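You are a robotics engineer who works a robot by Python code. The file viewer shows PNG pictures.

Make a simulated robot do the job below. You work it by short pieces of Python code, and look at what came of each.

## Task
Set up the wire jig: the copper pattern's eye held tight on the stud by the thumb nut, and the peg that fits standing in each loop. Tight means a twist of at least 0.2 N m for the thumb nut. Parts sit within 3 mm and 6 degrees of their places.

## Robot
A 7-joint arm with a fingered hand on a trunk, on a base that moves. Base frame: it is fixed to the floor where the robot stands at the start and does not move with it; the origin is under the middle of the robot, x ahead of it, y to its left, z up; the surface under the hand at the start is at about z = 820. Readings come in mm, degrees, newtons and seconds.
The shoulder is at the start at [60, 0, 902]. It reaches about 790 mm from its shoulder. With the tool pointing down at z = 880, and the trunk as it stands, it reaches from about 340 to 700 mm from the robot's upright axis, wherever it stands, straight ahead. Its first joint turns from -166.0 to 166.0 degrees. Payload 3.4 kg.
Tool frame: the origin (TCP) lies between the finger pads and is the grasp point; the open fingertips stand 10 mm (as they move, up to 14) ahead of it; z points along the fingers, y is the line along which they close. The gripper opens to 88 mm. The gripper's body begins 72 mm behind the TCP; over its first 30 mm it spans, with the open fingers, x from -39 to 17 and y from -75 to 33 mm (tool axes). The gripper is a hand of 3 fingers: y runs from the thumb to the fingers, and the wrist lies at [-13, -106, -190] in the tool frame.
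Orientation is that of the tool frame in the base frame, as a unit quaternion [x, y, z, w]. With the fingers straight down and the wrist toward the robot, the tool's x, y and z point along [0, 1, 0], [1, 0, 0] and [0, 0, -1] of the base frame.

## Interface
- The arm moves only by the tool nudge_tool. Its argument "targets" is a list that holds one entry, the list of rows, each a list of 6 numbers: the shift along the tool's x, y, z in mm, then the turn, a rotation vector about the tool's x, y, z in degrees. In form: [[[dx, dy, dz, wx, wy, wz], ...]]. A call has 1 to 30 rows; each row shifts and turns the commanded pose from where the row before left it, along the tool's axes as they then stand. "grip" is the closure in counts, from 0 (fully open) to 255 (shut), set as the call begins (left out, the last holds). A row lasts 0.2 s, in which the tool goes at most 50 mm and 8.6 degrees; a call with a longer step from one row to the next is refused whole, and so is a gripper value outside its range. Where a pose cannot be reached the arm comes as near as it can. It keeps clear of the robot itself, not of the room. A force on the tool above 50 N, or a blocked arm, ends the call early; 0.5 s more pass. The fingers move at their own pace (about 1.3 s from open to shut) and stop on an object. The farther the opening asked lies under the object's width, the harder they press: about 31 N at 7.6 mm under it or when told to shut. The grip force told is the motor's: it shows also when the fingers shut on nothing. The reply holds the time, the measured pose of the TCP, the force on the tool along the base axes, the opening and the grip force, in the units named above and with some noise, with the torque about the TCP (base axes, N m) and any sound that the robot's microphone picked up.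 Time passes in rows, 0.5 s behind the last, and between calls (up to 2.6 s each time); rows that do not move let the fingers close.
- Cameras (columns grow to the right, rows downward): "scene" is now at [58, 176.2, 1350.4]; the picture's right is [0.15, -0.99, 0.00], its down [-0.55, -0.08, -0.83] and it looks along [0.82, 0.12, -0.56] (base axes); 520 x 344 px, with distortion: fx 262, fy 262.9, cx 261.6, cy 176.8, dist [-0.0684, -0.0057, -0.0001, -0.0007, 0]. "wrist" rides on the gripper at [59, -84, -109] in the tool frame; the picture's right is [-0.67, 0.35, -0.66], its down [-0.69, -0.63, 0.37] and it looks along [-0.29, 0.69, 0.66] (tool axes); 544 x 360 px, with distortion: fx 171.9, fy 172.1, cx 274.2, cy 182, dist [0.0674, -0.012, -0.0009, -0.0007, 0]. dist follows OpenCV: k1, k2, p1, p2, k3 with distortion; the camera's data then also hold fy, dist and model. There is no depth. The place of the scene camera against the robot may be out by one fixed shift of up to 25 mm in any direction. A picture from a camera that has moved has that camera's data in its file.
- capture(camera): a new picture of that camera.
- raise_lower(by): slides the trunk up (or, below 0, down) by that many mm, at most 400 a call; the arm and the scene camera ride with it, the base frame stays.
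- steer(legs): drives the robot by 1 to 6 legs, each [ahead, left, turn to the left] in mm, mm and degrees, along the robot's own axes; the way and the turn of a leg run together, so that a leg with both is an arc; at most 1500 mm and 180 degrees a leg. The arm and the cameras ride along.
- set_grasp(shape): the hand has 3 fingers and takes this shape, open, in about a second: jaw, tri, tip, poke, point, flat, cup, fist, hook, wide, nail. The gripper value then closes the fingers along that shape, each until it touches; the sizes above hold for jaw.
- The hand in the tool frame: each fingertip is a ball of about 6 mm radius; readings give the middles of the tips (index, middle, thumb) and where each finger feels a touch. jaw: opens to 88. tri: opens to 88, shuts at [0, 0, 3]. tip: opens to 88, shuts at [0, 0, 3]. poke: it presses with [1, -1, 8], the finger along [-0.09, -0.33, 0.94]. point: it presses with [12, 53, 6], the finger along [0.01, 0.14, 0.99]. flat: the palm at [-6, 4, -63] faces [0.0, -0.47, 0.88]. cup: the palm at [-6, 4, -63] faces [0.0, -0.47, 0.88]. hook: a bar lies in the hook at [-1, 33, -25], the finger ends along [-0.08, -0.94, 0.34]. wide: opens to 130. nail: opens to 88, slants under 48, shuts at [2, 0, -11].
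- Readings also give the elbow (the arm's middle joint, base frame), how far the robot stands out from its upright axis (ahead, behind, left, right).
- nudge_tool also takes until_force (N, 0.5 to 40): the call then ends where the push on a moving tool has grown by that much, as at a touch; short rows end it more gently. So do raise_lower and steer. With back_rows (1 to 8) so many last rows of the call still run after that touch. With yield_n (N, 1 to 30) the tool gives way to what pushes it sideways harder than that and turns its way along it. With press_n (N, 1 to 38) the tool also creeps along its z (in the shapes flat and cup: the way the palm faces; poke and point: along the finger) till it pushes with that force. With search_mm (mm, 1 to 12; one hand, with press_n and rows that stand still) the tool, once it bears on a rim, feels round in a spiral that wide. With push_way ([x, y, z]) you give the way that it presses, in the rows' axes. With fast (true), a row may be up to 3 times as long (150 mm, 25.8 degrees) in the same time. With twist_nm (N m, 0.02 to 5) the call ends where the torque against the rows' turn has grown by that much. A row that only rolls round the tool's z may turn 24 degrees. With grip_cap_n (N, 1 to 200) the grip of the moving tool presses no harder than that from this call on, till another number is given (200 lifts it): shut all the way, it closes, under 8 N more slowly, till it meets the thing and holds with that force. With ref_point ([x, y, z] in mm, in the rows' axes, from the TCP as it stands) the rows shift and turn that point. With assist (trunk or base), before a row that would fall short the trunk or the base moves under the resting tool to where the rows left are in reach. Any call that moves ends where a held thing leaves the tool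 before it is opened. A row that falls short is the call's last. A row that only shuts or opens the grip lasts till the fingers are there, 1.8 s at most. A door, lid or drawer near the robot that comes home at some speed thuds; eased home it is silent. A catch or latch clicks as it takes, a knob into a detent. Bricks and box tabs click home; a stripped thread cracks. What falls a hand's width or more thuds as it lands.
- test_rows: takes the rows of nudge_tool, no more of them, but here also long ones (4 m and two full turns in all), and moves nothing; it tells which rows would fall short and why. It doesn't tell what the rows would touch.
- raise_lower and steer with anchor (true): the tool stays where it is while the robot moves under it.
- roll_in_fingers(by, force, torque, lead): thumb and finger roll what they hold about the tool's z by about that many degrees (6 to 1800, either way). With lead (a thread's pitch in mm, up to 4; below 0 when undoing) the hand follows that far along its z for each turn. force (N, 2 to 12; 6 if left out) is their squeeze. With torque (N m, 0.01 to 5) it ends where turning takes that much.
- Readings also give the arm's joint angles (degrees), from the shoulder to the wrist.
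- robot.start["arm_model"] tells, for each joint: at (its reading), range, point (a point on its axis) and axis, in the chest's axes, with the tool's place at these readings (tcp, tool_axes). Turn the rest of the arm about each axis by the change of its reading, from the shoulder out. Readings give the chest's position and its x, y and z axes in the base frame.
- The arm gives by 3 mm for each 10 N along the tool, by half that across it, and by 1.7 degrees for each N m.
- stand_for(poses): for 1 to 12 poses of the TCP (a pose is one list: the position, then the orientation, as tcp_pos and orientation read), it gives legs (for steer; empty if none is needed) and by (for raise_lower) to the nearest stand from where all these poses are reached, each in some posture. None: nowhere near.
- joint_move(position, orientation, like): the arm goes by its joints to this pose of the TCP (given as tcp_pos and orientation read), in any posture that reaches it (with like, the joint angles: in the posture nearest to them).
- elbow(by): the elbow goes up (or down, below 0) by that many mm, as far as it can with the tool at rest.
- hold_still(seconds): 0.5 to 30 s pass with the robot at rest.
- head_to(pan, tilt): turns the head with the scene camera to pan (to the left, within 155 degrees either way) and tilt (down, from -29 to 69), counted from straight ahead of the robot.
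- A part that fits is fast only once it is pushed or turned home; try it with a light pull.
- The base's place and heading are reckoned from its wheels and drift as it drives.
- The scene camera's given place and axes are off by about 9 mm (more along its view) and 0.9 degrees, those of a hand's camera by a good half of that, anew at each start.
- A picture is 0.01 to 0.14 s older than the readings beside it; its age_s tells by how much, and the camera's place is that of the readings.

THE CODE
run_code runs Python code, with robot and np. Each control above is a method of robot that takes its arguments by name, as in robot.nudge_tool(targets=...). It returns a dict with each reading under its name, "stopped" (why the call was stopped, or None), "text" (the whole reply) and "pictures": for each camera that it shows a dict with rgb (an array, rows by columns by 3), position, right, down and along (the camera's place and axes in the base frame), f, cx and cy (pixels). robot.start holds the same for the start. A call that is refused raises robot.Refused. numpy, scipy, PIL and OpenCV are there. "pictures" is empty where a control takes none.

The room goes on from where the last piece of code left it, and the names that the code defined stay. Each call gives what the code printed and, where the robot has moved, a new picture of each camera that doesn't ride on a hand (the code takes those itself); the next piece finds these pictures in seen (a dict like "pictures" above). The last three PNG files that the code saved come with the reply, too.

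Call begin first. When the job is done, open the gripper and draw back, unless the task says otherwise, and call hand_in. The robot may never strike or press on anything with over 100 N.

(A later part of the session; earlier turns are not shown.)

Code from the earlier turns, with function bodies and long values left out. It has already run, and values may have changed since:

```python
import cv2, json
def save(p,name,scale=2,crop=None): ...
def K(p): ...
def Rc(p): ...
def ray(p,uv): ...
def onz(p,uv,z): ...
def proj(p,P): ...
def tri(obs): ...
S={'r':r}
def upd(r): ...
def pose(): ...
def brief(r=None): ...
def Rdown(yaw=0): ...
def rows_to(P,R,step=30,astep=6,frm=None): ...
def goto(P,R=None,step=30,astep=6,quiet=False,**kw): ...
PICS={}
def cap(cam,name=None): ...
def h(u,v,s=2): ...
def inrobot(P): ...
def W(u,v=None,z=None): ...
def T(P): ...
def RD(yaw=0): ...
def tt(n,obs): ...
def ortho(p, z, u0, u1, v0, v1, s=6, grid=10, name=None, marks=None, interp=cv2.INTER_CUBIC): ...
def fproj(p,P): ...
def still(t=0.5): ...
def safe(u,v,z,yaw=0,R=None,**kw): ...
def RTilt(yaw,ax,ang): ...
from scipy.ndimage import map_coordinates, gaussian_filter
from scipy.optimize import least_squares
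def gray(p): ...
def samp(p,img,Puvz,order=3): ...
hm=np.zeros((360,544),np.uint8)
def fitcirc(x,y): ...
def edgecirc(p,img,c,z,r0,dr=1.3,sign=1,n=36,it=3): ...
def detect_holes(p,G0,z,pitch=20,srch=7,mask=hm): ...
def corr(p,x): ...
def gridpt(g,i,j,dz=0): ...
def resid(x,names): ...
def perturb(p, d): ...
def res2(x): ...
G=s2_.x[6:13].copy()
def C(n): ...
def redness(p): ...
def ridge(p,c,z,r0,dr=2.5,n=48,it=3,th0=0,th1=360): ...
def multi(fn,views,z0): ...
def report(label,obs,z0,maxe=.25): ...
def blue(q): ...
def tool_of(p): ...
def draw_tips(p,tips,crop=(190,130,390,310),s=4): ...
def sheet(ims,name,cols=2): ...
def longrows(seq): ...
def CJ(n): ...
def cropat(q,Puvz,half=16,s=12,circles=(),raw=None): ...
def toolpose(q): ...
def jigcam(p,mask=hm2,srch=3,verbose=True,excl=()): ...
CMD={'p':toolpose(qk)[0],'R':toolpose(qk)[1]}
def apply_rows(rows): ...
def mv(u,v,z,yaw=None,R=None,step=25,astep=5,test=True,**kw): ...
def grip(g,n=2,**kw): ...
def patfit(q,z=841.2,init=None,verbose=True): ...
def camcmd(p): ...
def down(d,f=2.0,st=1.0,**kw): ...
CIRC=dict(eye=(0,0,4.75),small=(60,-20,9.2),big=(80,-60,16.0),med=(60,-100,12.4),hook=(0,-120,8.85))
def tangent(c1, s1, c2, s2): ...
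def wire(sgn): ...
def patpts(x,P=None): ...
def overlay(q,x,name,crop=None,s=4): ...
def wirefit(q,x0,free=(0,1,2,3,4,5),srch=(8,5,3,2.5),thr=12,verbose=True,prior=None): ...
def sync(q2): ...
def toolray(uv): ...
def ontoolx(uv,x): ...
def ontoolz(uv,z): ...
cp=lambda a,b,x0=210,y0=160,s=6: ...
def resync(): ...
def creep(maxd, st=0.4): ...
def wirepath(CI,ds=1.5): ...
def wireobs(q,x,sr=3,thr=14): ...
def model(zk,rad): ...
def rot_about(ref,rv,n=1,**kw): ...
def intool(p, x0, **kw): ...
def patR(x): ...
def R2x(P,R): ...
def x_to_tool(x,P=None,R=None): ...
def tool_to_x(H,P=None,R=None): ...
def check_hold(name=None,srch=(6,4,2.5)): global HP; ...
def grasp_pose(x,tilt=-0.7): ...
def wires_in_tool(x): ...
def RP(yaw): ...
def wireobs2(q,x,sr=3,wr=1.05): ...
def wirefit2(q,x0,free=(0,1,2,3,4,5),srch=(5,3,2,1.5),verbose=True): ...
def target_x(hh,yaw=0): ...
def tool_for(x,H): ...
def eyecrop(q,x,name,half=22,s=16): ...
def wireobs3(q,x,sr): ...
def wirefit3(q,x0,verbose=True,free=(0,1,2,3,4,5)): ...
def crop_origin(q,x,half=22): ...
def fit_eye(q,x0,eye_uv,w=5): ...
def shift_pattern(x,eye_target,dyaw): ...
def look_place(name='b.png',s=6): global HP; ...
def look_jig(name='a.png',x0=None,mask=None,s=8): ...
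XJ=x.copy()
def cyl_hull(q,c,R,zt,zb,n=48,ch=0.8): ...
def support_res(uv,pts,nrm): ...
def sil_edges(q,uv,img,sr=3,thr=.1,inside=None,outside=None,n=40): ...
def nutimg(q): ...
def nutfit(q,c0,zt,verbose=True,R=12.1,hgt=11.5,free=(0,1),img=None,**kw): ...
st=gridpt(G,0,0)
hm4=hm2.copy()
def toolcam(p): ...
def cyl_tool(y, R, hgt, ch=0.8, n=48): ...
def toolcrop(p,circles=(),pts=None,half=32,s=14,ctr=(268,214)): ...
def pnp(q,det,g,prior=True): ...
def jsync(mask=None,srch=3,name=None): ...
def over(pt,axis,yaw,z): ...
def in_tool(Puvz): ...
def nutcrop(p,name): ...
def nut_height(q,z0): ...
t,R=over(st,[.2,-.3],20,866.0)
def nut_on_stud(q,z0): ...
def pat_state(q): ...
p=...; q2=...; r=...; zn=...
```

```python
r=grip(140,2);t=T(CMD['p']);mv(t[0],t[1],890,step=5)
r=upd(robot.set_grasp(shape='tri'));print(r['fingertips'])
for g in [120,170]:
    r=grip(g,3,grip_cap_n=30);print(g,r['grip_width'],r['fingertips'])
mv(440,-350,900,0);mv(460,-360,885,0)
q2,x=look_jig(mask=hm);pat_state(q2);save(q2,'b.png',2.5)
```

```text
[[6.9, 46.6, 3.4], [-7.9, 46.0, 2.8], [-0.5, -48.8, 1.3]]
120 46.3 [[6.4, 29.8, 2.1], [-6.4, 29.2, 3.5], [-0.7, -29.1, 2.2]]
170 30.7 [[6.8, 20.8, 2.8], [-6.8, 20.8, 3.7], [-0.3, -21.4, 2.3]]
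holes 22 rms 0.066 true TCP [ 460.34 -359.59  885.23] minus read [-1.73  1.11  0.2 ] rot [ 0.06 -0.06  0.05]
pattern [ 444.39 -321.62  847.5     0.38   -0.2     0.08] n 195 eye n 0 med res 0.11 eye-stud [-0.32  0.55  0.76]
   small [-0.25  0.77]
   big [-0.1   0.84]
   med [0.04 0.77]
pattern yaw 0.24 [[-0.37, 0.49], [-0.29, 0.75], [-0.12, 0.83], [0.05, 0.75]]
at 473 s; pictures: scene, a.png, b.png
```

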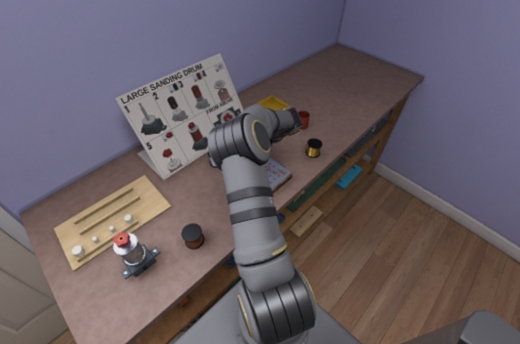

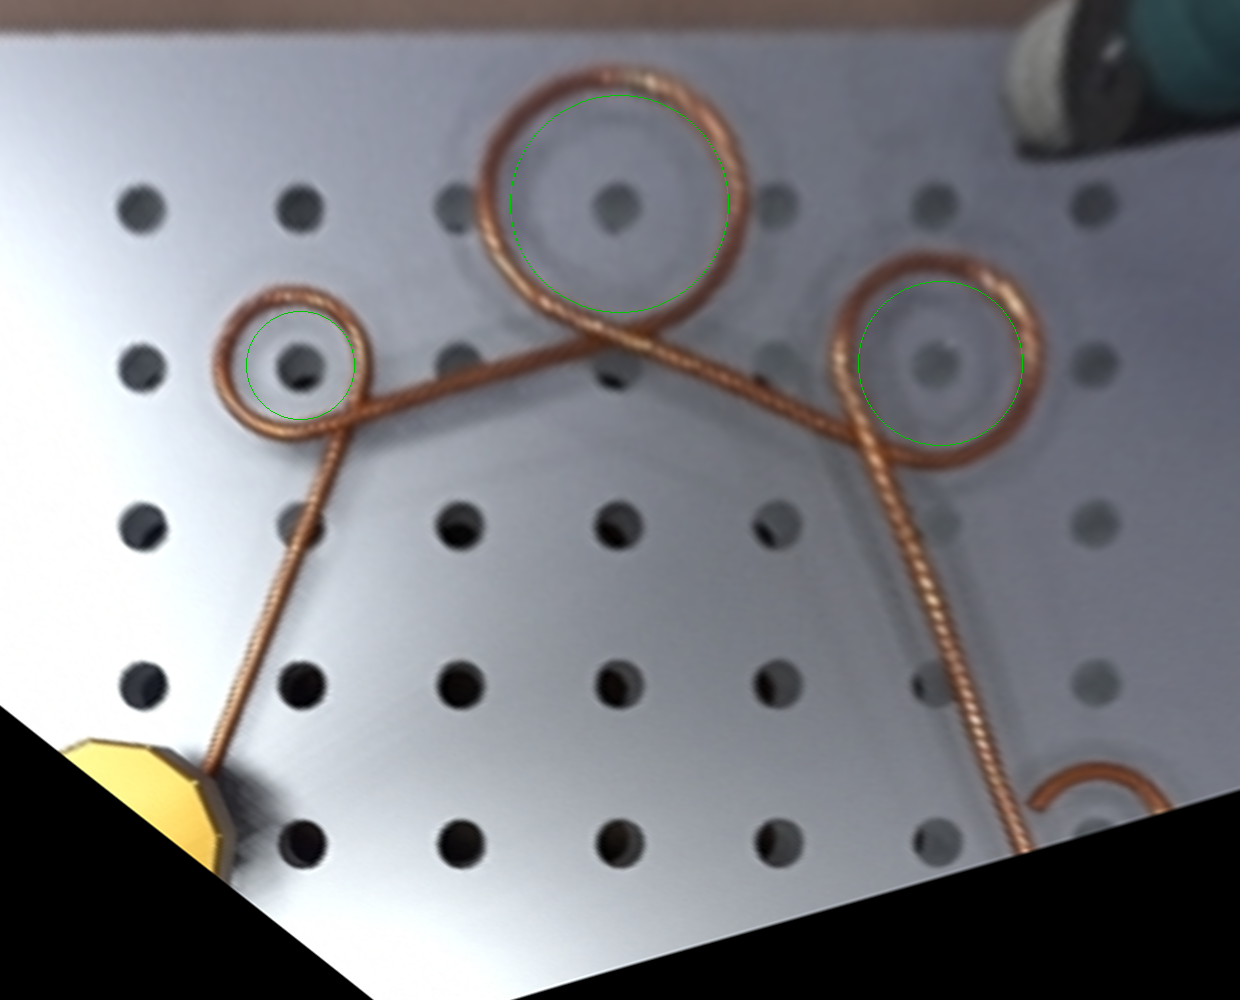

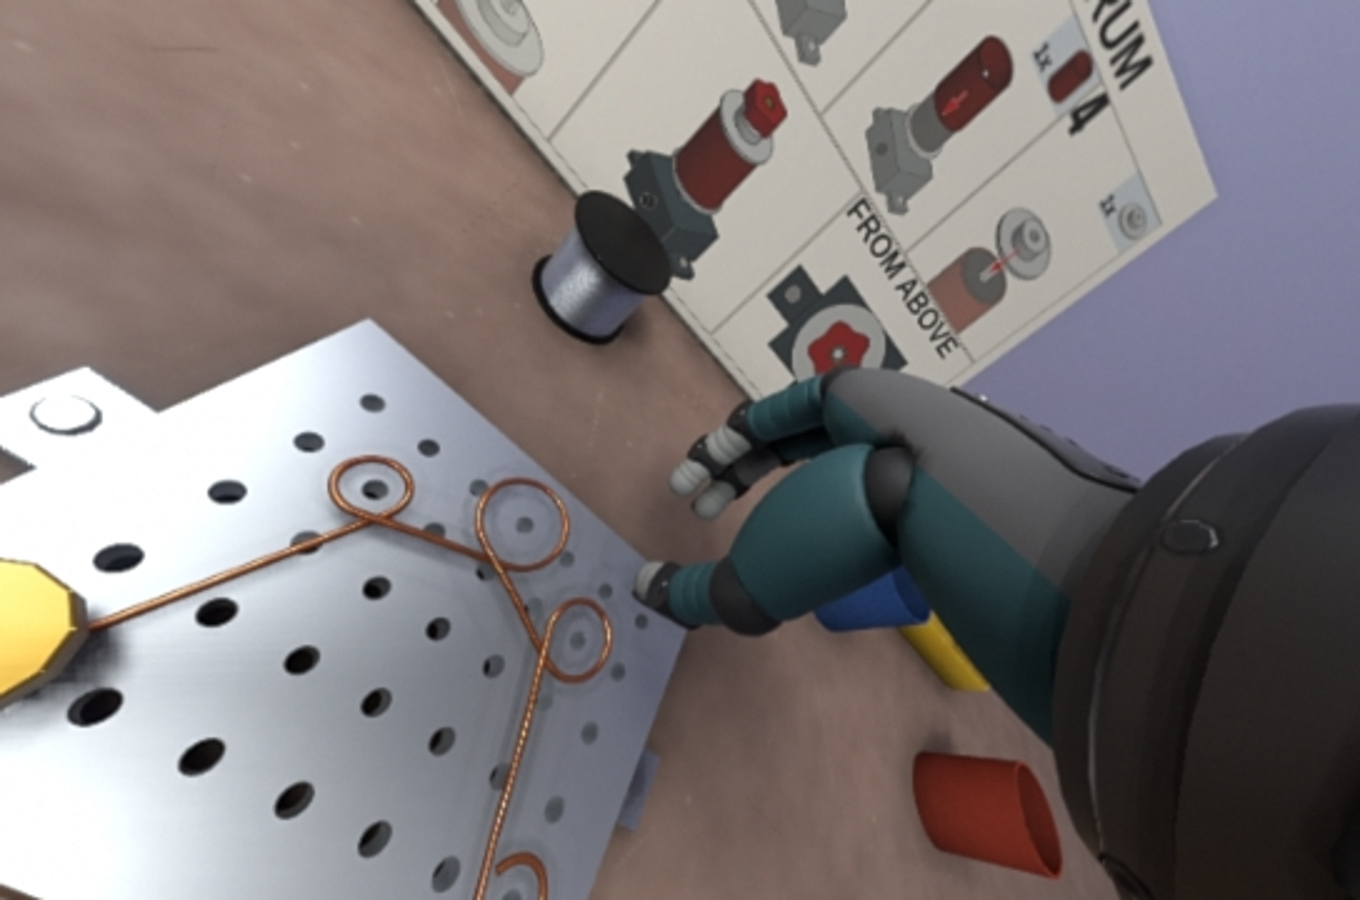

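```python
grip(135,2);mv(420,-320,905,10);t,R=over(st,[-.1,.5],25,885);mv(*t,R=R)
hm5=hm4.copy();cv2.circle(hm5,(276,193),16,1,-1);cv2.circle(hm5,(258,240),16,1,-1)
p,q2=jsync(hm5);t,R=over(st,[-.1,.5],25,861.8);mv(*t,R=R,step=5);p,q2=jsync(hm5);print(in_tool(st+[0,0,18]),S['r'].get('touch'))
r=grip(235,5,grip_cap_n=28);print(r['text'])
r=still(1);print(r['mean force'],r['moment'],r['gripper_force'],r.get('touch'))
p=cap('wrist','q0');nutcrop(p,'a.png')
```

```text
holes 10 rms 0.051 true TCP [ 363.58 -262.65  884.92] minus read [-0.52 -0.16 -0.46] rot [ 0.06  0.01 -0.  ]
holes 8 rms 0.048 true TCP [ 363.98 -263.99  862.53] minus read [-0.6   0.59  0.25] rot [0.18 0.13 0.08]
[ 1.03  0.83 -1.41] None
clock: 480.3
tcp_pos: [589.4, -438.2, 862.2]
orientation: [0.448, 0.894, -0.001, -0.001]
force: [-0.8, -1.2, 0.2]
mean force: [-0.07, -0.54, 0.16]
moment: [0.02, 0.0, -0.01]
grip_width: 18.4
gripper_force: 19.3
shape: tri
fingertips: [[7.4, 16.3, 2.8], [-8.3, 15.0, 2.2], [-1.2, -14.7, 2.2]]
touch: [[6.6, 12.7, 3.2], [-5.6, 11.6, 3.9], [0.5, -11.2, 1.1]]
joint angles: [22.2, 41.6, -39.7, 110.0, 78.4, 63.1, -134.3]
elbow: [421.3, -297.4, 1265.3]
joints allow a turn about the tool's z of: [360.0, -150.0]
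trunk travel left (down, up): [-559.0, 31.0]
robot x, y, heading: [178.7, -253.0, 11.8]
stands out: [413.0, 275.0, 272.0, 374.0]
chest position: [178.8, -253.6, 1085.7]
chest axes: [[0.9786, 0.206, 0.0004], [-0.206, 0.9786, 0.0002], [-0.0003, -0.0003, 1.0]]
head pan, tilt: [-45.0, 50.1]
[0.37, -2.12, 0.38] [-0.02, -0.03, -0.01] 19.1 [[5.8, 12.9, 3.3], [-6.6, 10.5, 4.1], [-0.1, -11.3, 1.7]]
at 481 s; pictures: scene, a.png
```

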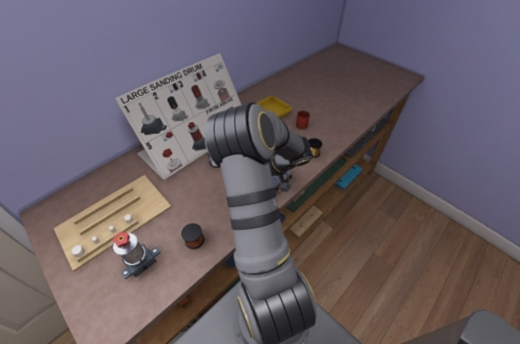

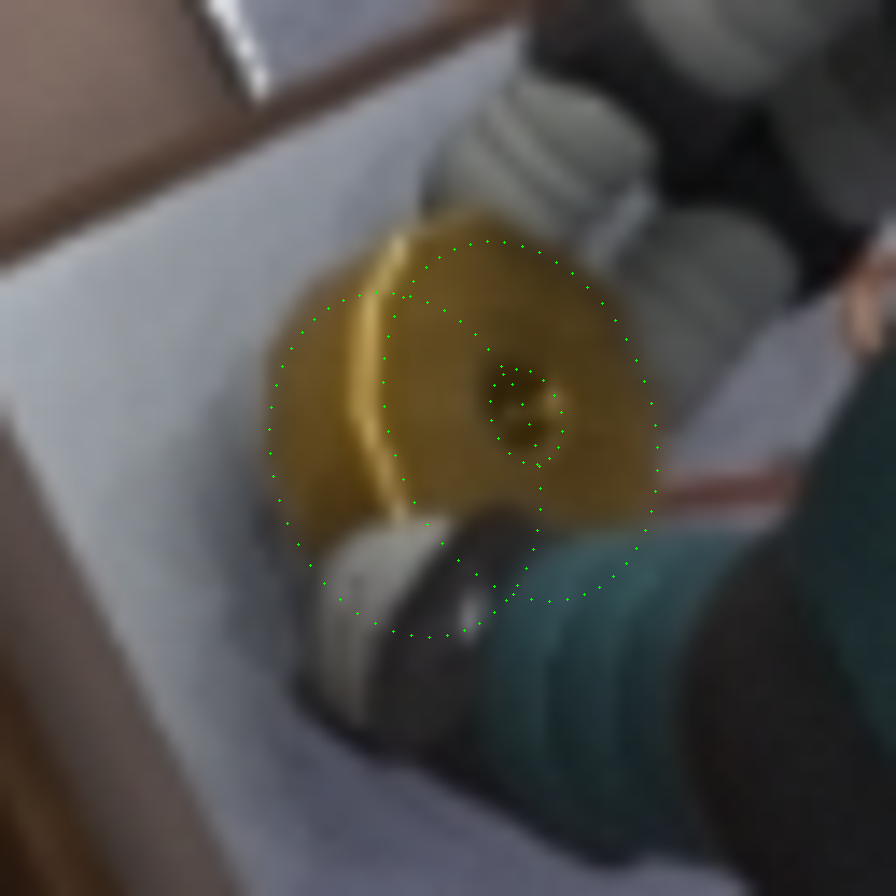

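```python
ax=np.array([.6,.8,0]);tot=0
for k in range(14):
    r=rot_about(ax,[0,0,4],astep=2,test=False);tot+=4
    mz=np.mean([r['moment'][2],still()['moment'][2]])
    print(tot,'Mz %.3f'%mz,S['r']['mean force'],r['gripper_force'],r['grip_width'],r['fingertips'],[l for l in r['text'].splitlines() if 'sound' in l or 'heard' in l])
    if mz>0.29: break
p=cap('wrist','q1');nutcrop(p,'a.png');q2=jigcam(p,hm5);pat_state(q2);save(p,'b.png',2.5)
```

```text
4 Mz 0.005 [0.22, -2.81, 0.63] 26.7 17.6 [[8.2, 14.7, 3.2], [-6.8, 15.8, 2.9], [-1.2, -14.7, 2.2]] []
8 Mz 0.085 [-0.01, -0.69, 0.74] 28.1 16.8 [[7.0, 15.0, 1.7], [-6.8, 15.8, 2.9], [-2.4, -14.6, 2.3]] []
12 Mz 0.115 [-0.3, -2.91, 0.89] 28.1 16.6 [[7.0, 15.0, 1.7], [-8.1, 14.0, 2.6], [-2.4, -14.6, 2.3]] []
16 Mz 0.130 [-0.49, -2.67, 0.71] 27.6 17.1 [[7.0, 15.0, 1.7], [-8.7, 14.0, 2.2], [-0.7, -15.2, 1.7]] []
20 Mz 0.145 [-0.69, -2.72, 0.68] 27.5 17.1 [[7.0, 15.0, 1.7], [-8.7, 14.0, 2.2], [-0.7, -15.2, 1.7]] []
24 Mz 0.120 [0.19, -1.51, 0.88] 27.9 16.8 [[6.3, 16.0, 2.5], [-9.1, 14.5, 2.6], [-0.7, -15.2, 1.7]] []
28 Mz 0.025 [-0.12, -3.63, 0.54] 28.0 16.3 [[6.9, 15.1, 2.7], [-6.9, 14.1, 2.3], [-0.9, -15.2, 1.6]] []
32 Mz 0.075 [-0.24, -2.45, 0.17] 27.8 16.1 [[6.9, 15.1, 2.7], [-6.5, 14.0, 2.7], [-1.7, -15.2, 1.7]] []
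36 Mz 0.155 [1.6, -3.51, 0.91] 28.4 15.9 [[6.9, 15.1, 2.7], [-6.3, 15.7, 2.6], [-1.7, -15.2, 1.7]] []
40 Mz 0.170 [2.52, -4.1, 0.29] 27.9 16.0 [[6.9, 15.1, 2.7], [-5.7, 15.0, 2.3], [-1.1, -15.1, 1.3]] []
44 Mz 0.190 [0.56, -6.55, 1.16] 28.4 14.9 [[8.9, 14.8, 3.7], [-8.2, 13.7, 2.9], [0.1, -15.1, 1.8]] []
48 Mz 0.050 [-0.96, -8.96, 0.23] 28.0 14.9 [[10.3, 14.8, 3.3], [-8.9, 11.2, 1.6], [0.8, -14.1, 2.0]] []
52 Mz 0.160 [-1.54, -9.25, 0.52] 28.0 14.8 [[10.6, 14.9, 2.7], [-7.6, 12.4, 2.3], [-0.5, -13.7, 1.4]] []
56 Mz 0.015 [-7.25, -14.09, 1.52] 28.0 14.4 [[6.9, 16.3, 2.6], [-7.9, 6.9, 0.2], [1.7, -13.0, 2.2]] []
holes 7 rms 0.048 true TCP [ 358.65 -268.02  861.92] minus read [ 0.73 -0.45  0.24] rot [ 0.02 -0.04 -0.03]
pattern yaw 0.16 [[-0.83, 0.87], [-0.78, 1.03], [-0.67, 1.09], [-0.56, 1.03]]
at 503 s; pictures: scene, a.png, b.png
```

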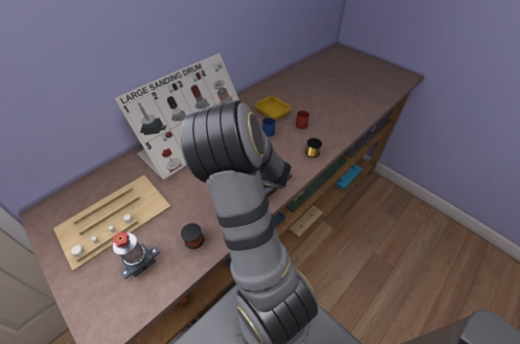

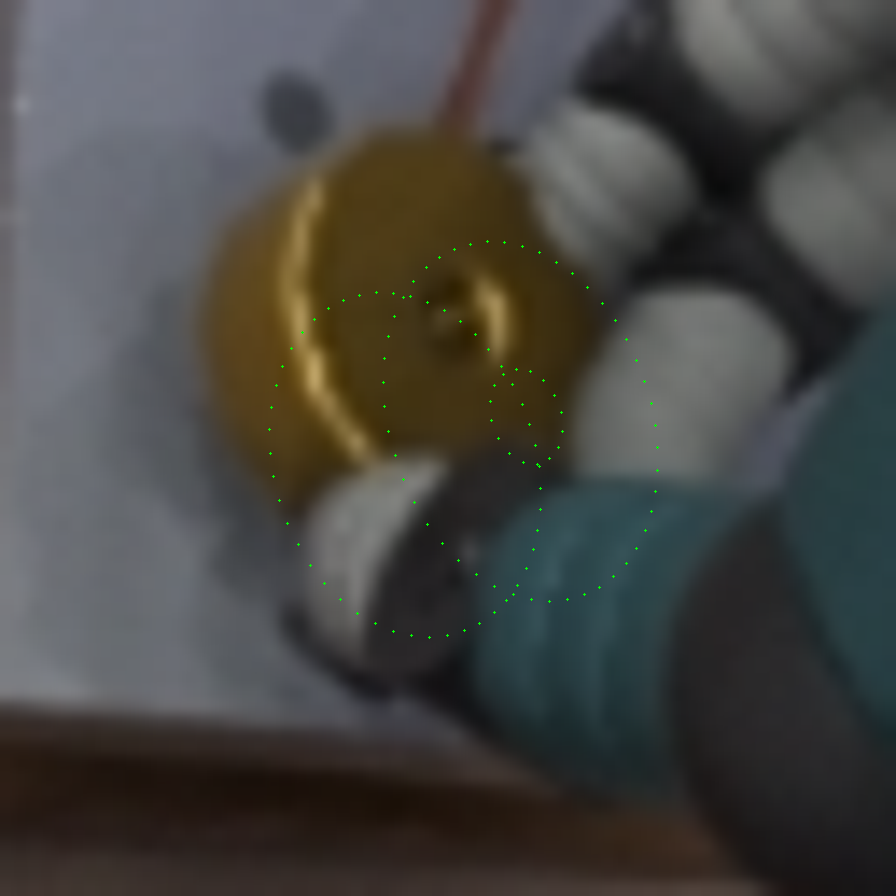

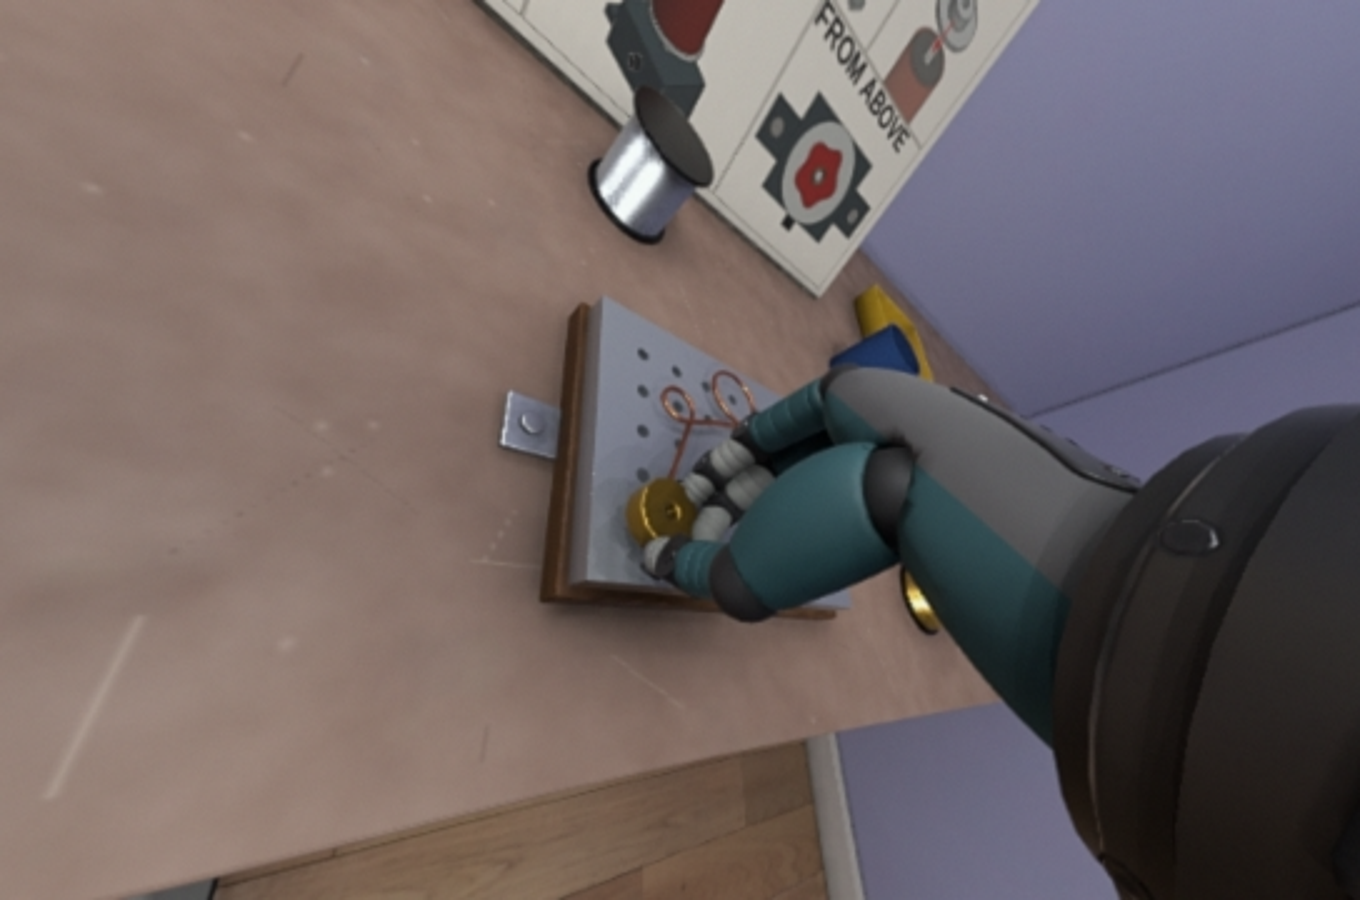

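```python
r=grip(120,4);print(r['force'],r.get('touch'),T(r['tcp_pos']),T(CMD['p']))
p,q2=jsync(hm5,srch=5);t=T(CMD['p']);mv(t[0],t[1],885,step=5)
upd(robot.set_grasp(shape='tip'));grip(135,3,grip_cap_n=200)
t,R=over(st,[.3,-.2],25,885);mv(*t,R=R);p,q2=jsync()
t,R=over(st,[.3,-.2],25,866);mv(*t,R=R,step=5);p,q2=jsync()
t,R=over(st,[.3,-.2],25,861.6);mv(*t,R=R,step=5);p,q2=jsync();print(in_tool(st+[0,0,18]),S['r'].get('touch'));zn=nut_on_stud(q2,864);pat_state(q2)
PICS['q2']=p;toolcrop(p).save('a.png')
```

```text
[0.5, 0.8, -0.1] None [ 358.68 -269.44  862.  ] [ 363.46 -263.21  862.53]
holes 6 rms 0.036 true TCP [ 358.46 -269.57  861.87] minus read [ 0.13 -0.1   1.12] rot [0.03 0.04 0.03]
holes 11 rms 0.050 true TCP [ 369.94 -256.72  884.32] minus read [-0.58  0.83 -0.84] rot [0.02 0.08 0.05]
holes 12 rms 0.074 true TCP [ 364.71 -262.54  866.08] minus read [-0.69  1.45 -1.1 ] rot [ 0.08  0.04 -0.06]
holes 10 rms 0.054 true TCP [ 364.88 -263.44  861.42] minus read [ 0.04 -0.67 -0.03] rot [-0.01  0.12 -0.09]
[ 0.9  -0.22 -2.52] None
nut top above plate 17.51 R 12.41 39
pattern yaw 0.33 [[-0.72, 0.39], [-0.61, 0.74], [-0.38, 0.86], [-0.15, 0.74]]
at 518 s; pictures: scene, a.png
```

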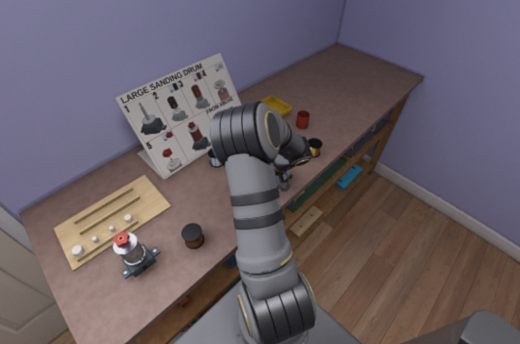

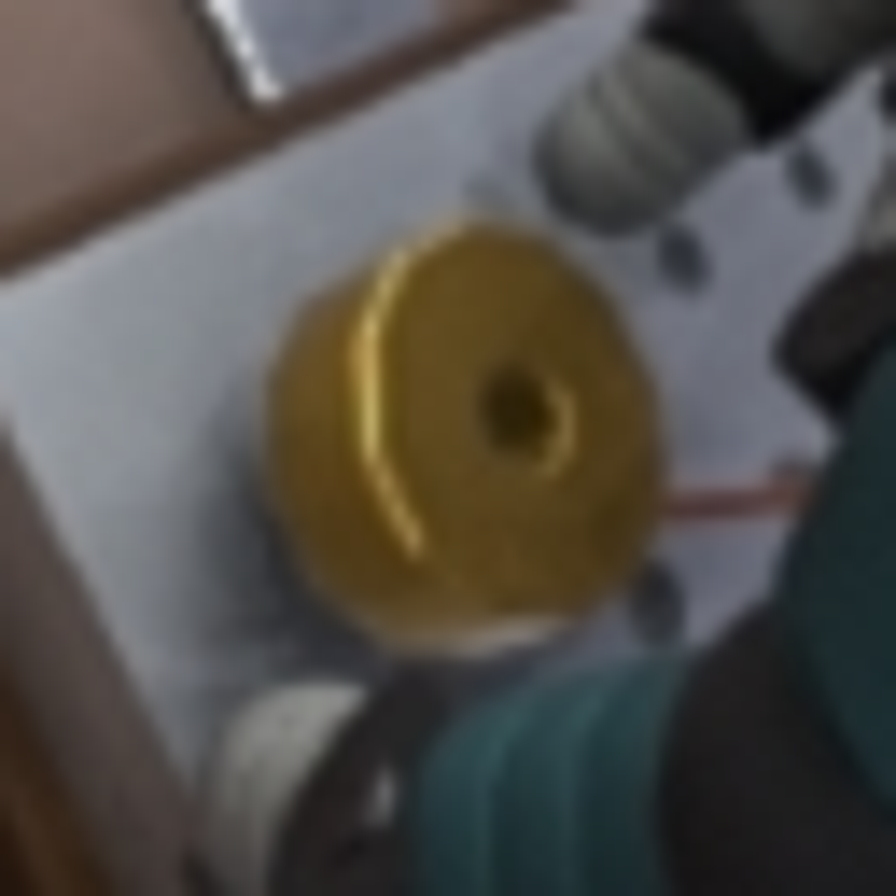

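```python
t=T(CMD['p']);mv(t[0],t[1],1010,step=15)
r=upd(robot.raise_lower(by=-110));CMD['p']=CMD['p']+[0,0,-110];print(T(r['tcp_pos']),r['joint angles'],r['elbow'])
t,R=over(st,[.3,-.2],15,885);r=mv(*t,R=R);p,q2=jsync(srch=5);print(S['r']['joint angles'],S['r']['elbow'])
for yaw in [-15,-35,15]:
    t,R=over(st,[.3,-.2],yaw,885);r=mv(*t,R=R);r=still();print(yaw,r['joint angles'],T(r['tcp_pos'])-np.array(t))
p,q2=jsync()
```

```text
[ 363.04 -263.71  902.2 ] [14.4, 20.2, -48.4, 105.9, 56.7, 69.7, -111.1] [348.8, -271.1, 1210.9]
holes 8 rms 0.055 true TCP [ 362.94 -263.63  885.09] minus read [1.4  0.98 0.39] rot [ 0.12 -0.01  0.03]
[12.1, 17.5, -49.1, 112.3, 59.4, 60.2, -107.1] [337.1, -270.0, 1216.0]
-15 [0.0, 4.5, -52.3, 123.9, 51.1, 31.8, -75.6] [0.71 1.05 1.6 ]
-35 [-4.7, -1.4, -49.5, 128.0, 16.7, 17.0, -24.5] [0.49 1.34 1.5 ]
15 [10.2, 18.2, -51.0, 112.2, 60.2, 60.7, -107.1] [0.48 0.55 1.7 ]
holes 4 rms 0.008 true TCP [ 364.82 -263.13  884.95] minus read [ 0.98  0.89 -0.38] rot [ 0.04 -0.   -0.01]
at 532 s; pictures: scene
```

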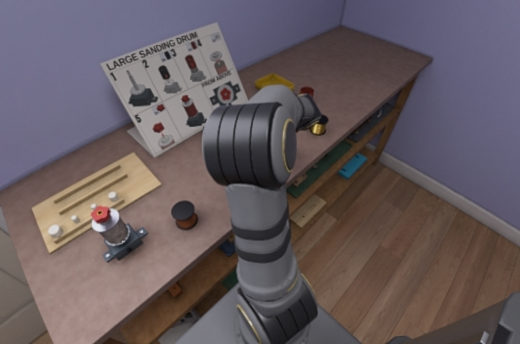

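```python
t,R=over(st,[.3,-.2],25,868);mv(*t,R=R,step=5);p,q2=jsync()
t,R=over(st,[.3,-.2],25,861.5);mv(*t,R=R,step=4);p,q2=jsync();print(in_tool(st+[0,0,18]));PICS['q3']=p
r=upd(robot.roll_in_fingers(by=120,lead=1.0,force=12,torque=0.3));print(r['text'])
p,q2=jsync();print(in_tool(st+[0,0,18]));zn=nut_on_stud(q2,864);pat_state(q2);PICS['q4']=p
sheet([toolcrop(PICS['q3'],s=12),toolcrop(p,s=12)],'a.png')
```

```text
holes 11 rms 0.053 true TCP [ 364.98 -261.8   868.41] minus read [-0.07 -0.05 -0.47] rot [0.11 0.09 0.02]
holes 9 rms 0.063 true TCP [ 364.42 -263.15  861.92] minus read [-0.48 -0.48  0.1 ] rot [ 0.08  0.01 -0.06]
[ 0.45  0.08 -2.02]
clock: 548.6
tcp_pos: [588.0, -436.2, 862.8]
orientation: [0.447, 0.895, 0.0, -0.001]
force: [0.2, 0.4, 0.3]
mean force: [0.49, 0.93, 0.37]
moment: [-0.03, -0.02, -0.01]
grip_width: 29.7
gripper_force: 0.0
shape: tip
fingertips: [[5.7, 20.3, 3.5], [-6.5, -1.3, -43.0], [-4.6, -20.2, 2.5]]
joint angles: [16.0, 25.4, -46.9, 108.3, 62.2, 67.7, -117.5]
elbow: [370.2, -274.0, 1200.6]
trunk travel left (down, up): [-448.0, 142.0]
robot x, y, heading: [178.7, -253.0, 11.8]
stands out: [403.0, 275.0, 272.0, 366.0]
chest position: [178.3, -253.7, 975.5]
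chest axes: [[0.9786, 0.206, 0.0004], [-0.206, 0.9786, -0.0001], [-0.0004, 0.0, 1.0]]
head pan, tilt: [-45.0, 50.1]
fingers rolled: 120.0
strokes: 5
holes 13 rms 0.072 true TCP [ 364.44 -262.9   861.77] minus read [-0.53 -0.51  0.13] rot [ 0.07  0.1  -0.05]
[ 0.23 -0.05 -2.18]
nut top above plate 18.02 R 12.30 30
pattern yaw 1.14 [[-2.67, 0.6], [-2.29, 1.8], [-1.51, 2.21], [-0.71, 1.82]]
at 549 s; pictures: scene, a.png
```

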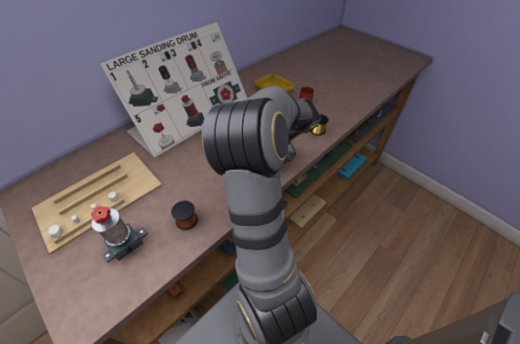

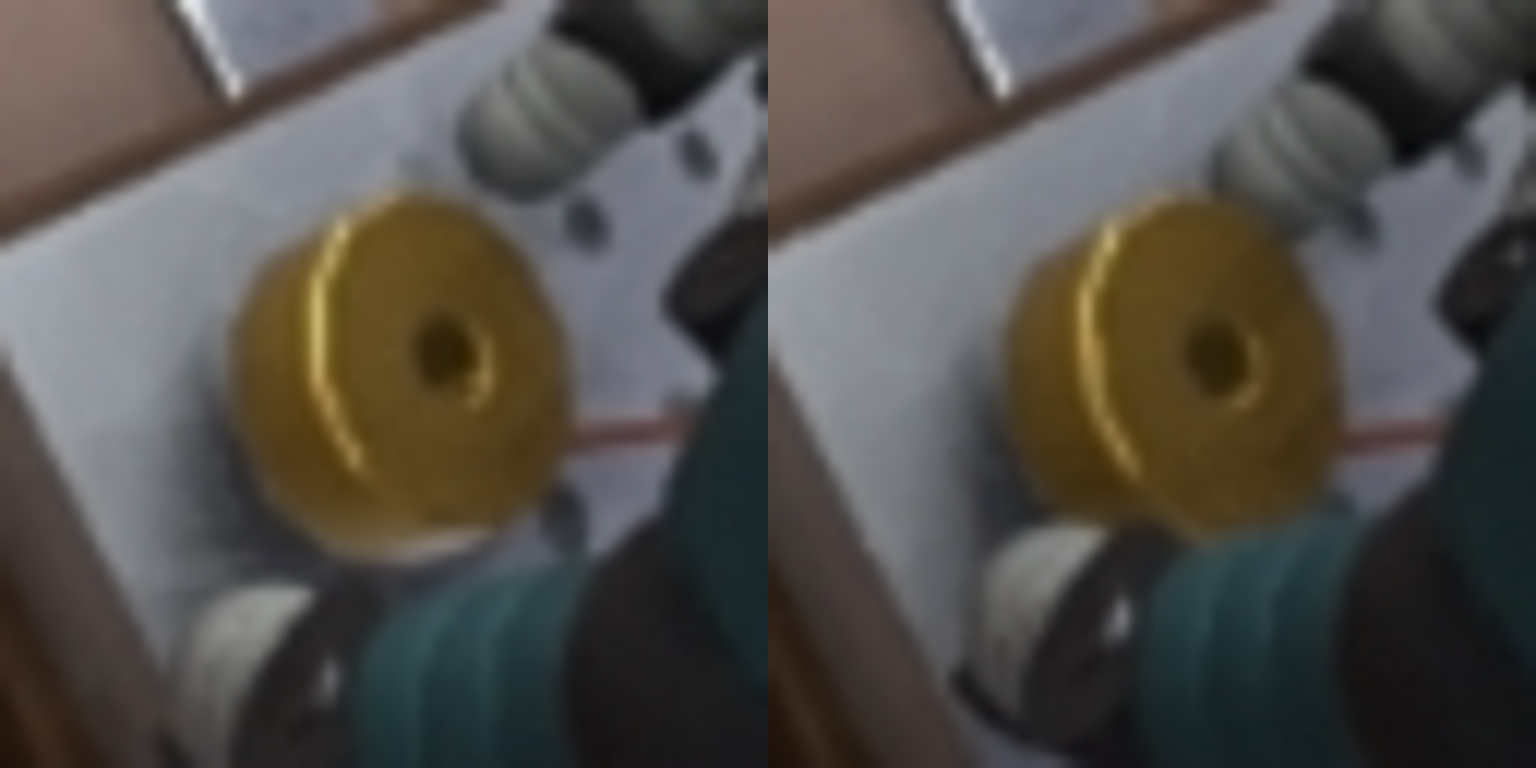

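```python
r=upd(robot.roll_in_fingers(by=240,lead=1.0,force=12,torque=0.3));print(r['text'])
p,q2=jsync();print(in_tool(st+[0,0,18]));zn=nut_on_stud(q2,864);pat_state(q2);PICS['q5']=p
sheet([toolcrop(PICS['q4'],s=12),toolcrop(p,s=12)],'a.png');save(p,'b.png',2.5)
```

```text
clock: 590.0
tcp_pos: [592.5, -441.5, 868.6]
orientation: [0.419, 0.908, 0.01, 0.003]
force: [-0.1, 0.0, -0.3]
mean force: [-0.27, -0.57, 1.48]
moment: [0.02, 0.02, 0.01]
grip_width: 47.4
gripper_force: 0.2
shape: tip
fingertips: [[-0.2, 30.4, 3.0], [-7.1, -2.9, -39.4], [-0.1, -30.7, 2.0]]
joint angles: [28.5, 23.9, -33.4, 104.6, 56.9, 68.0, -117.2]
elbow: [359.2, -298.4, 1203.1]
trunk travel left (down, up): [-448.0, 142.0]
robot x, y, heading: [178.7, -252.9, 11.8]
stands out: [408.0, 275.0, 272.0, 379.0]
chest position: [178.2, -253.7, 975.5]
chest axes: [[0.9786, 0.206, 0.0004], [-0.206, 0.9786, 0.0], [-0.0004, -0.0001, 1.0]]
head pan, tilt: [-45.0, 50.1]
fingers rolled: 240.0
strokes: 5
holes 11 rms 0.067 true TCP [ 366.5  -268.61  867.74] minus read [-0.67  0.93  0.56] rot [0.16 0.19 0.02]
[6.2  0.84 3.85]
nut top above plate 17.76 R 12.63 40
pattern yaw 0.63 [[-1.78, 0.72], [-1.57, 1.38], [-1.13, 1.6], [-0.69, 1.39]]
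at 591 s; pictures: scene, a.png, b.png
```

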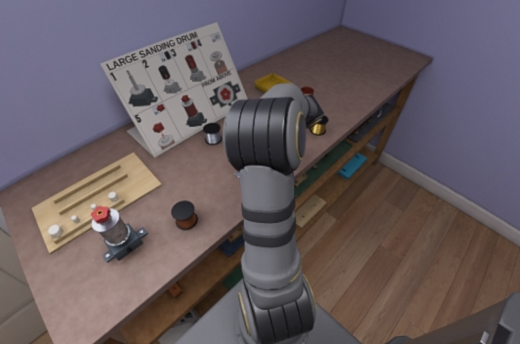

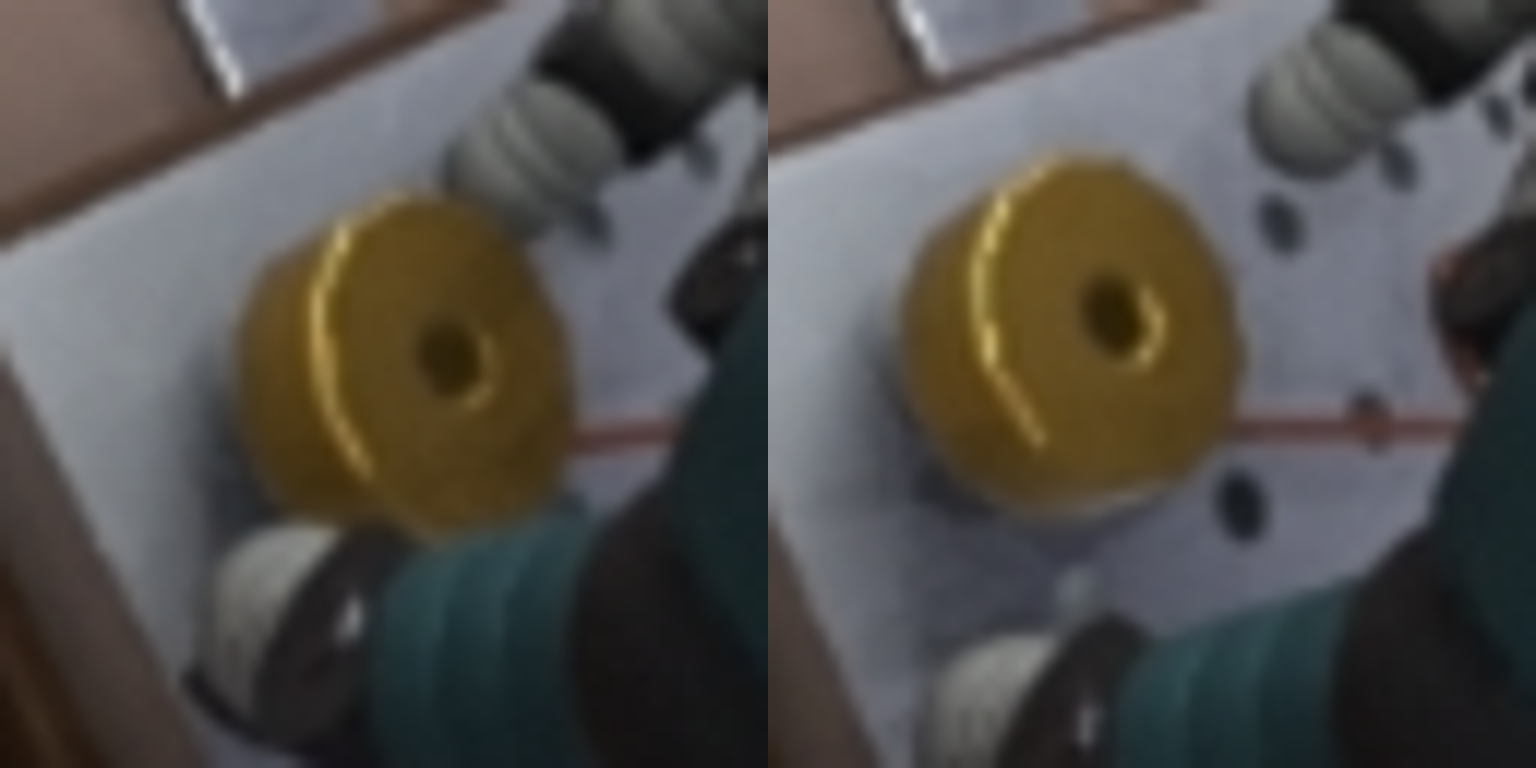

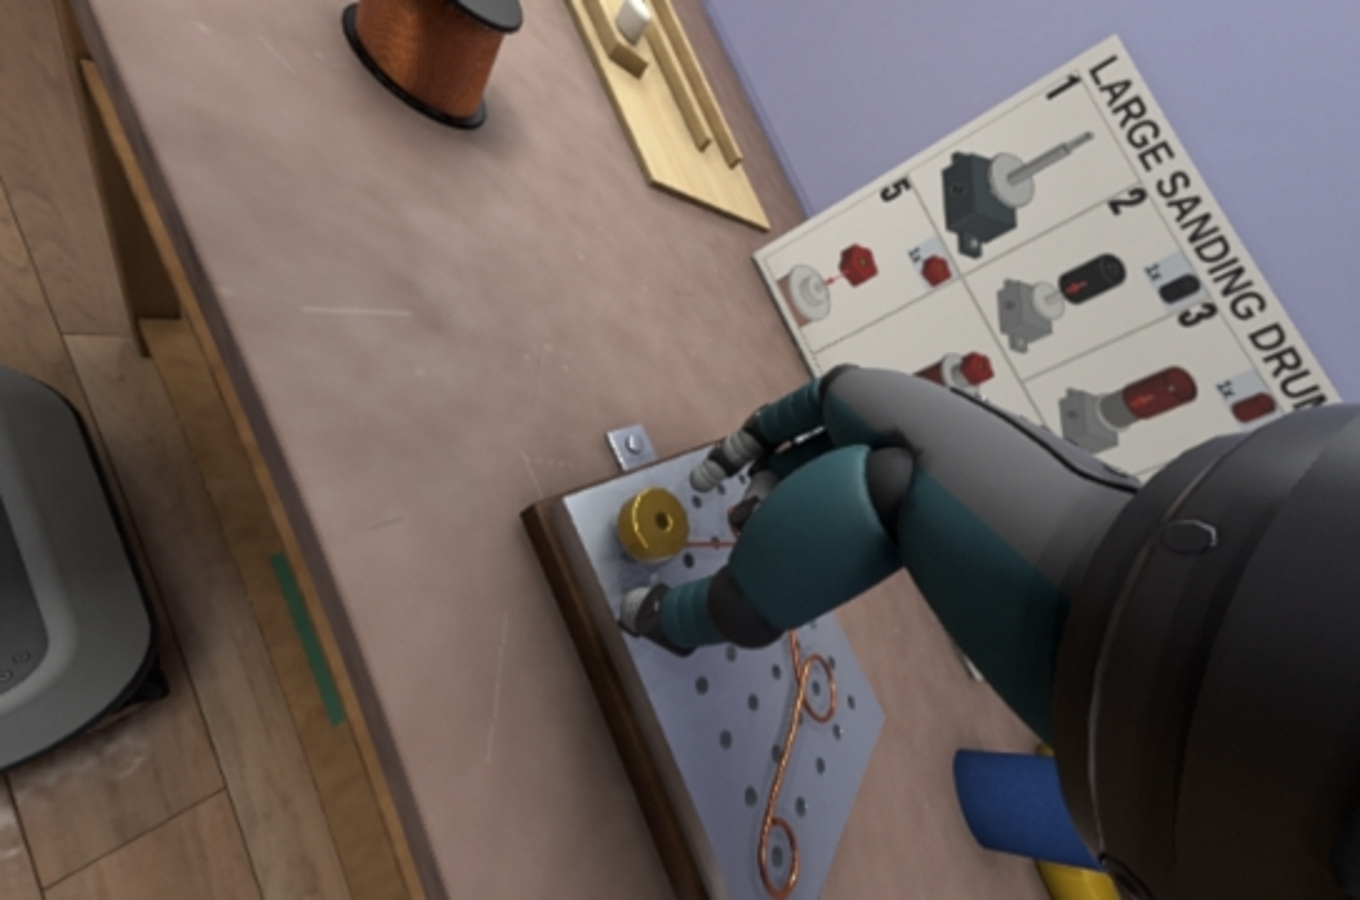

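```python
t=T(CMD['p']);mv(t[0],t[1],890,step=6)
def nut_phase(q,name=None):
    z=st[2]+17.3;a=np.asarray(q['rgb']).astype(float);img=(a[...,2]-a[...,0])
    th=np.radians(np.arange(0,360,2));rs=np.linspace(10,14.5,46)
    P=np.stack([st[0]+np.outer(np.cos(th),rs),st[1]+np.outer(np.sin(th),rs),np.full((len(th),len(rs)),z+.6)],-1)
    I=samp(q,img,P);g=np.gradient(gaussian_filter(I,(0.7,1.5)),axis=1);k=g.argmax(1)
    w=np.clip(g-.6*g.max(1)[:,None],0,None);re=(w*rs).sum(1)/w.sum(1)
    A=np.stack([np.ones_like(th),np.cos(th),np.sin(th),np.cos(2*th),np.sin(2*th),np.cos(3*th),np.sin(3*th),np.cos(12*th),np.sin(12*th)],1)
    s=least_squares(lambda c:A@c-re,np.r_[12,np.zeros(8)],loss='cauchy',f_scale=.15).x
    ph=np.degrees(np.arctan2(s[8],s[7]))/12%30
    print('nut corner phase %.1f deg, amplitude %.2f, R %.2f'%(ph,np.hypot(s[7],s[8]),s[0]))
    if name: ortho(q,z+.6,st[0]-20,st[0]+20,st[1]-20,st[1]+20,18,name=name,grid=0)
    return ph
def top_view():
    t=T(CMD['p']);mv(t[0],t[1],900,step=8)
    mv(st[0]+86,st[1]-62,900,0);p,q2=jsync(hm,srch=5)
    ph=nut_phase(q2,'b.png');pat_state(q2);ortho(q2,G[2]+1,345,470,-400,-245,7,name='a.png',grid=0,marks=[(*gridpt(G,*ij)[:2],r_) for ij,r_ in [((3,1),6.75),((4,3),13.6),((3,5),10.25)]])
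    return q2
q2=top_view()
```

```text
holes 23 rms 0.067 true TCP [ 450.2  -325.16  899.92] minus read [-0.72  1.18 -1.34] rot [-0.01 -0.07  0.03]
nut corner phase 24.9 deg, amplitude 0.15, R 12.30
pattern yaw 0.12 [[-0.43, 0.45], [-0.39, 0.58], [-0.3, 0.63], [-0.21, 0.59]]
at 595 s; pictures: scene, b.png, a.png
```

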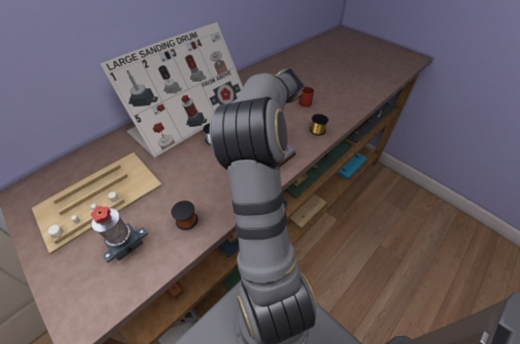

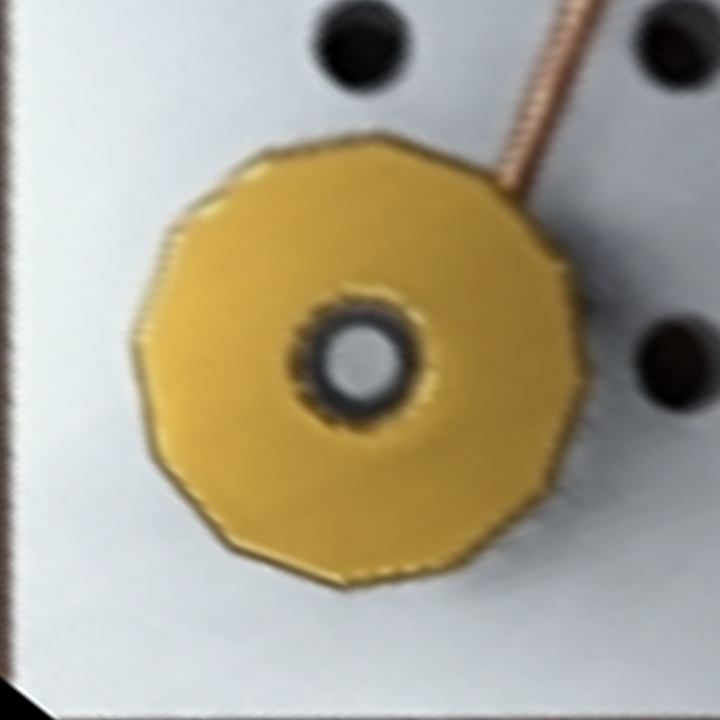

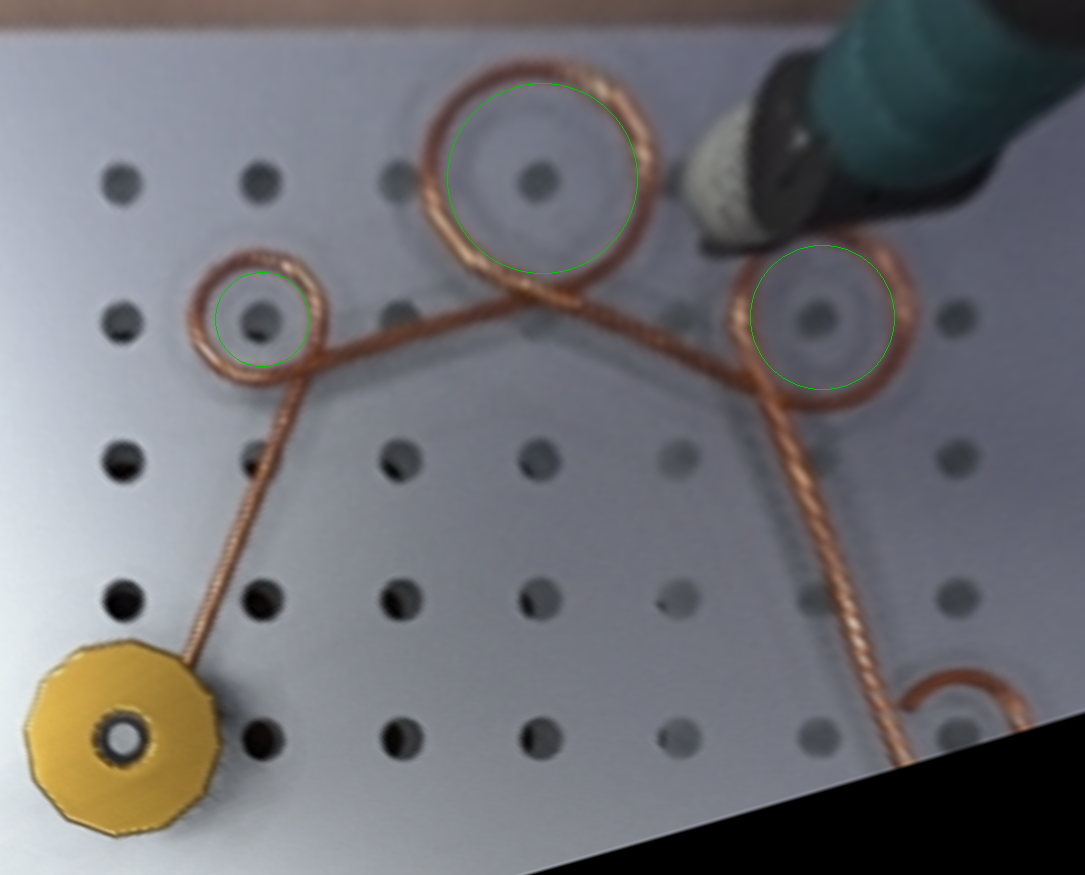

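```python
def goto_nut(yaw,axis=(.3,-.2),z=861.6,mask=None):
    t,R=over(st,axis,yaw,895);mv(*t,R=R,step=15)
    t,R=over(st,axis,yaw,876);mv(*t,R=R,step=8);jsync(mask)
    t,R=over(st,axis,yaw,z+2);mv(*t,R=R,step=5);jsync(mask)
    t,R=over(st,axis,yaw,z);mv(*t,R=R,step=5);p,q2=jsync(mask);print('nut top in tool',in_tool(st+[0,0,18]));return p,q2
grip(140,2);goto_nut(40)
r=grip(255,5,grip_cap_n=200);r=still(1);print(r['mean force'],r['moment'],r['gripper_force'],r['grip_width'],r.get('touch'),r['fingertips'])
rows=[[0,0,0,0,0,2]]*14
r=upd(robot.nudge_tool(targets=[rows],ref_point=[.3,-.2,0],twist_nm=0.25));print(r['text'])
for i in range(3):
    r=still();print(r['moment'],r['mean force'],r['gripper_force'])
p=cap('wrist');toolcrop(p).save('a.png')
```

```text
holes 11 rms 0.056 true TCP [ 364.66 -262.73  875.94] minus read [-1.5   0.95 -0.3 ] rot [ 0.13  0.15 -0.07]
holes 11 rms 0.048 true TCP [ 364.92 -263.17  864.26] minus read [-0.77  0.5   0.83] rot [0.08 0.12 0.06]
holes 12 rms 0.059 true TCP [ 364.65 -262.32  861.98] minus read [-0.12  0.34 -0.43] rot [ 0.05  0.18 -0.12]
nut top in tool [-0.07 -0.52 -1.96]
[-0.16, -0.11, 0.17] [0.0, 0.02, -0.01] 31.1 18.8 [[0.0, 12.1, 3.1], None, [0.8, -12.3, 1.9]] [[0.0, 15.0, 3.2], [-6.9, -1.7, -49.1], [1.6, -16.3, 1.5]]
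clock: 609.5
tcp_pos: [588.6, -434.4, 862.5]
orientation: [0.53, 0.848, 0.002, -0.002]
force: [1.3, 0.5, 0.2]
moment: [0.02, -0.01, 0.28]
grip_width: 17.0
gripper_force: 31.3
shape: tip
fingertips: [[0.5, 13.7, 2.7], [-6.9, -1.7, -49.1], [-4.2, -15.0, 1.5]]
touch: [[1.4, 12.1, 3.0], -, [-3.6, -12.2, 0.5]]
joint angles: [27.2, 16.9, -31.6, 114.0, 57.9, 54.5, -107.7]
elbow: [333.4, -286.2, 1216.4]
joints allow a turn about the tool's z of: [40.0, -150.0]
trunk travel left (down, up): [-448.0, 142.0]
robot x, y, heading: [178.7, -253.0, 11.8]
stands out: [402.0, 275.0, 272.0, 345.0]
chest position: [178.3, -253.6, 975.5]
chest axes: [[0.9786, 0.2059, 0.0004], [-0.2059, 0.9786, -0.0001], [-0.0004, 0.0, 1.0]]
head pan, tilt: [-45.0, 50.1]
stopped in row 14: the torque grew by the amount asked; the commanded pose is now the measured one
[0.0, 0.01, 0.32] [1.51, 0.43, 0.44] 30.8
[-0.01, 0.0, 0.33] [2.0, 0.49, 0.31] 30.5
[0.01, -0.04, 0.0] [15.48, 10.77, -2.5] 30.9
at 611 s; pictures: scene, a.png
```

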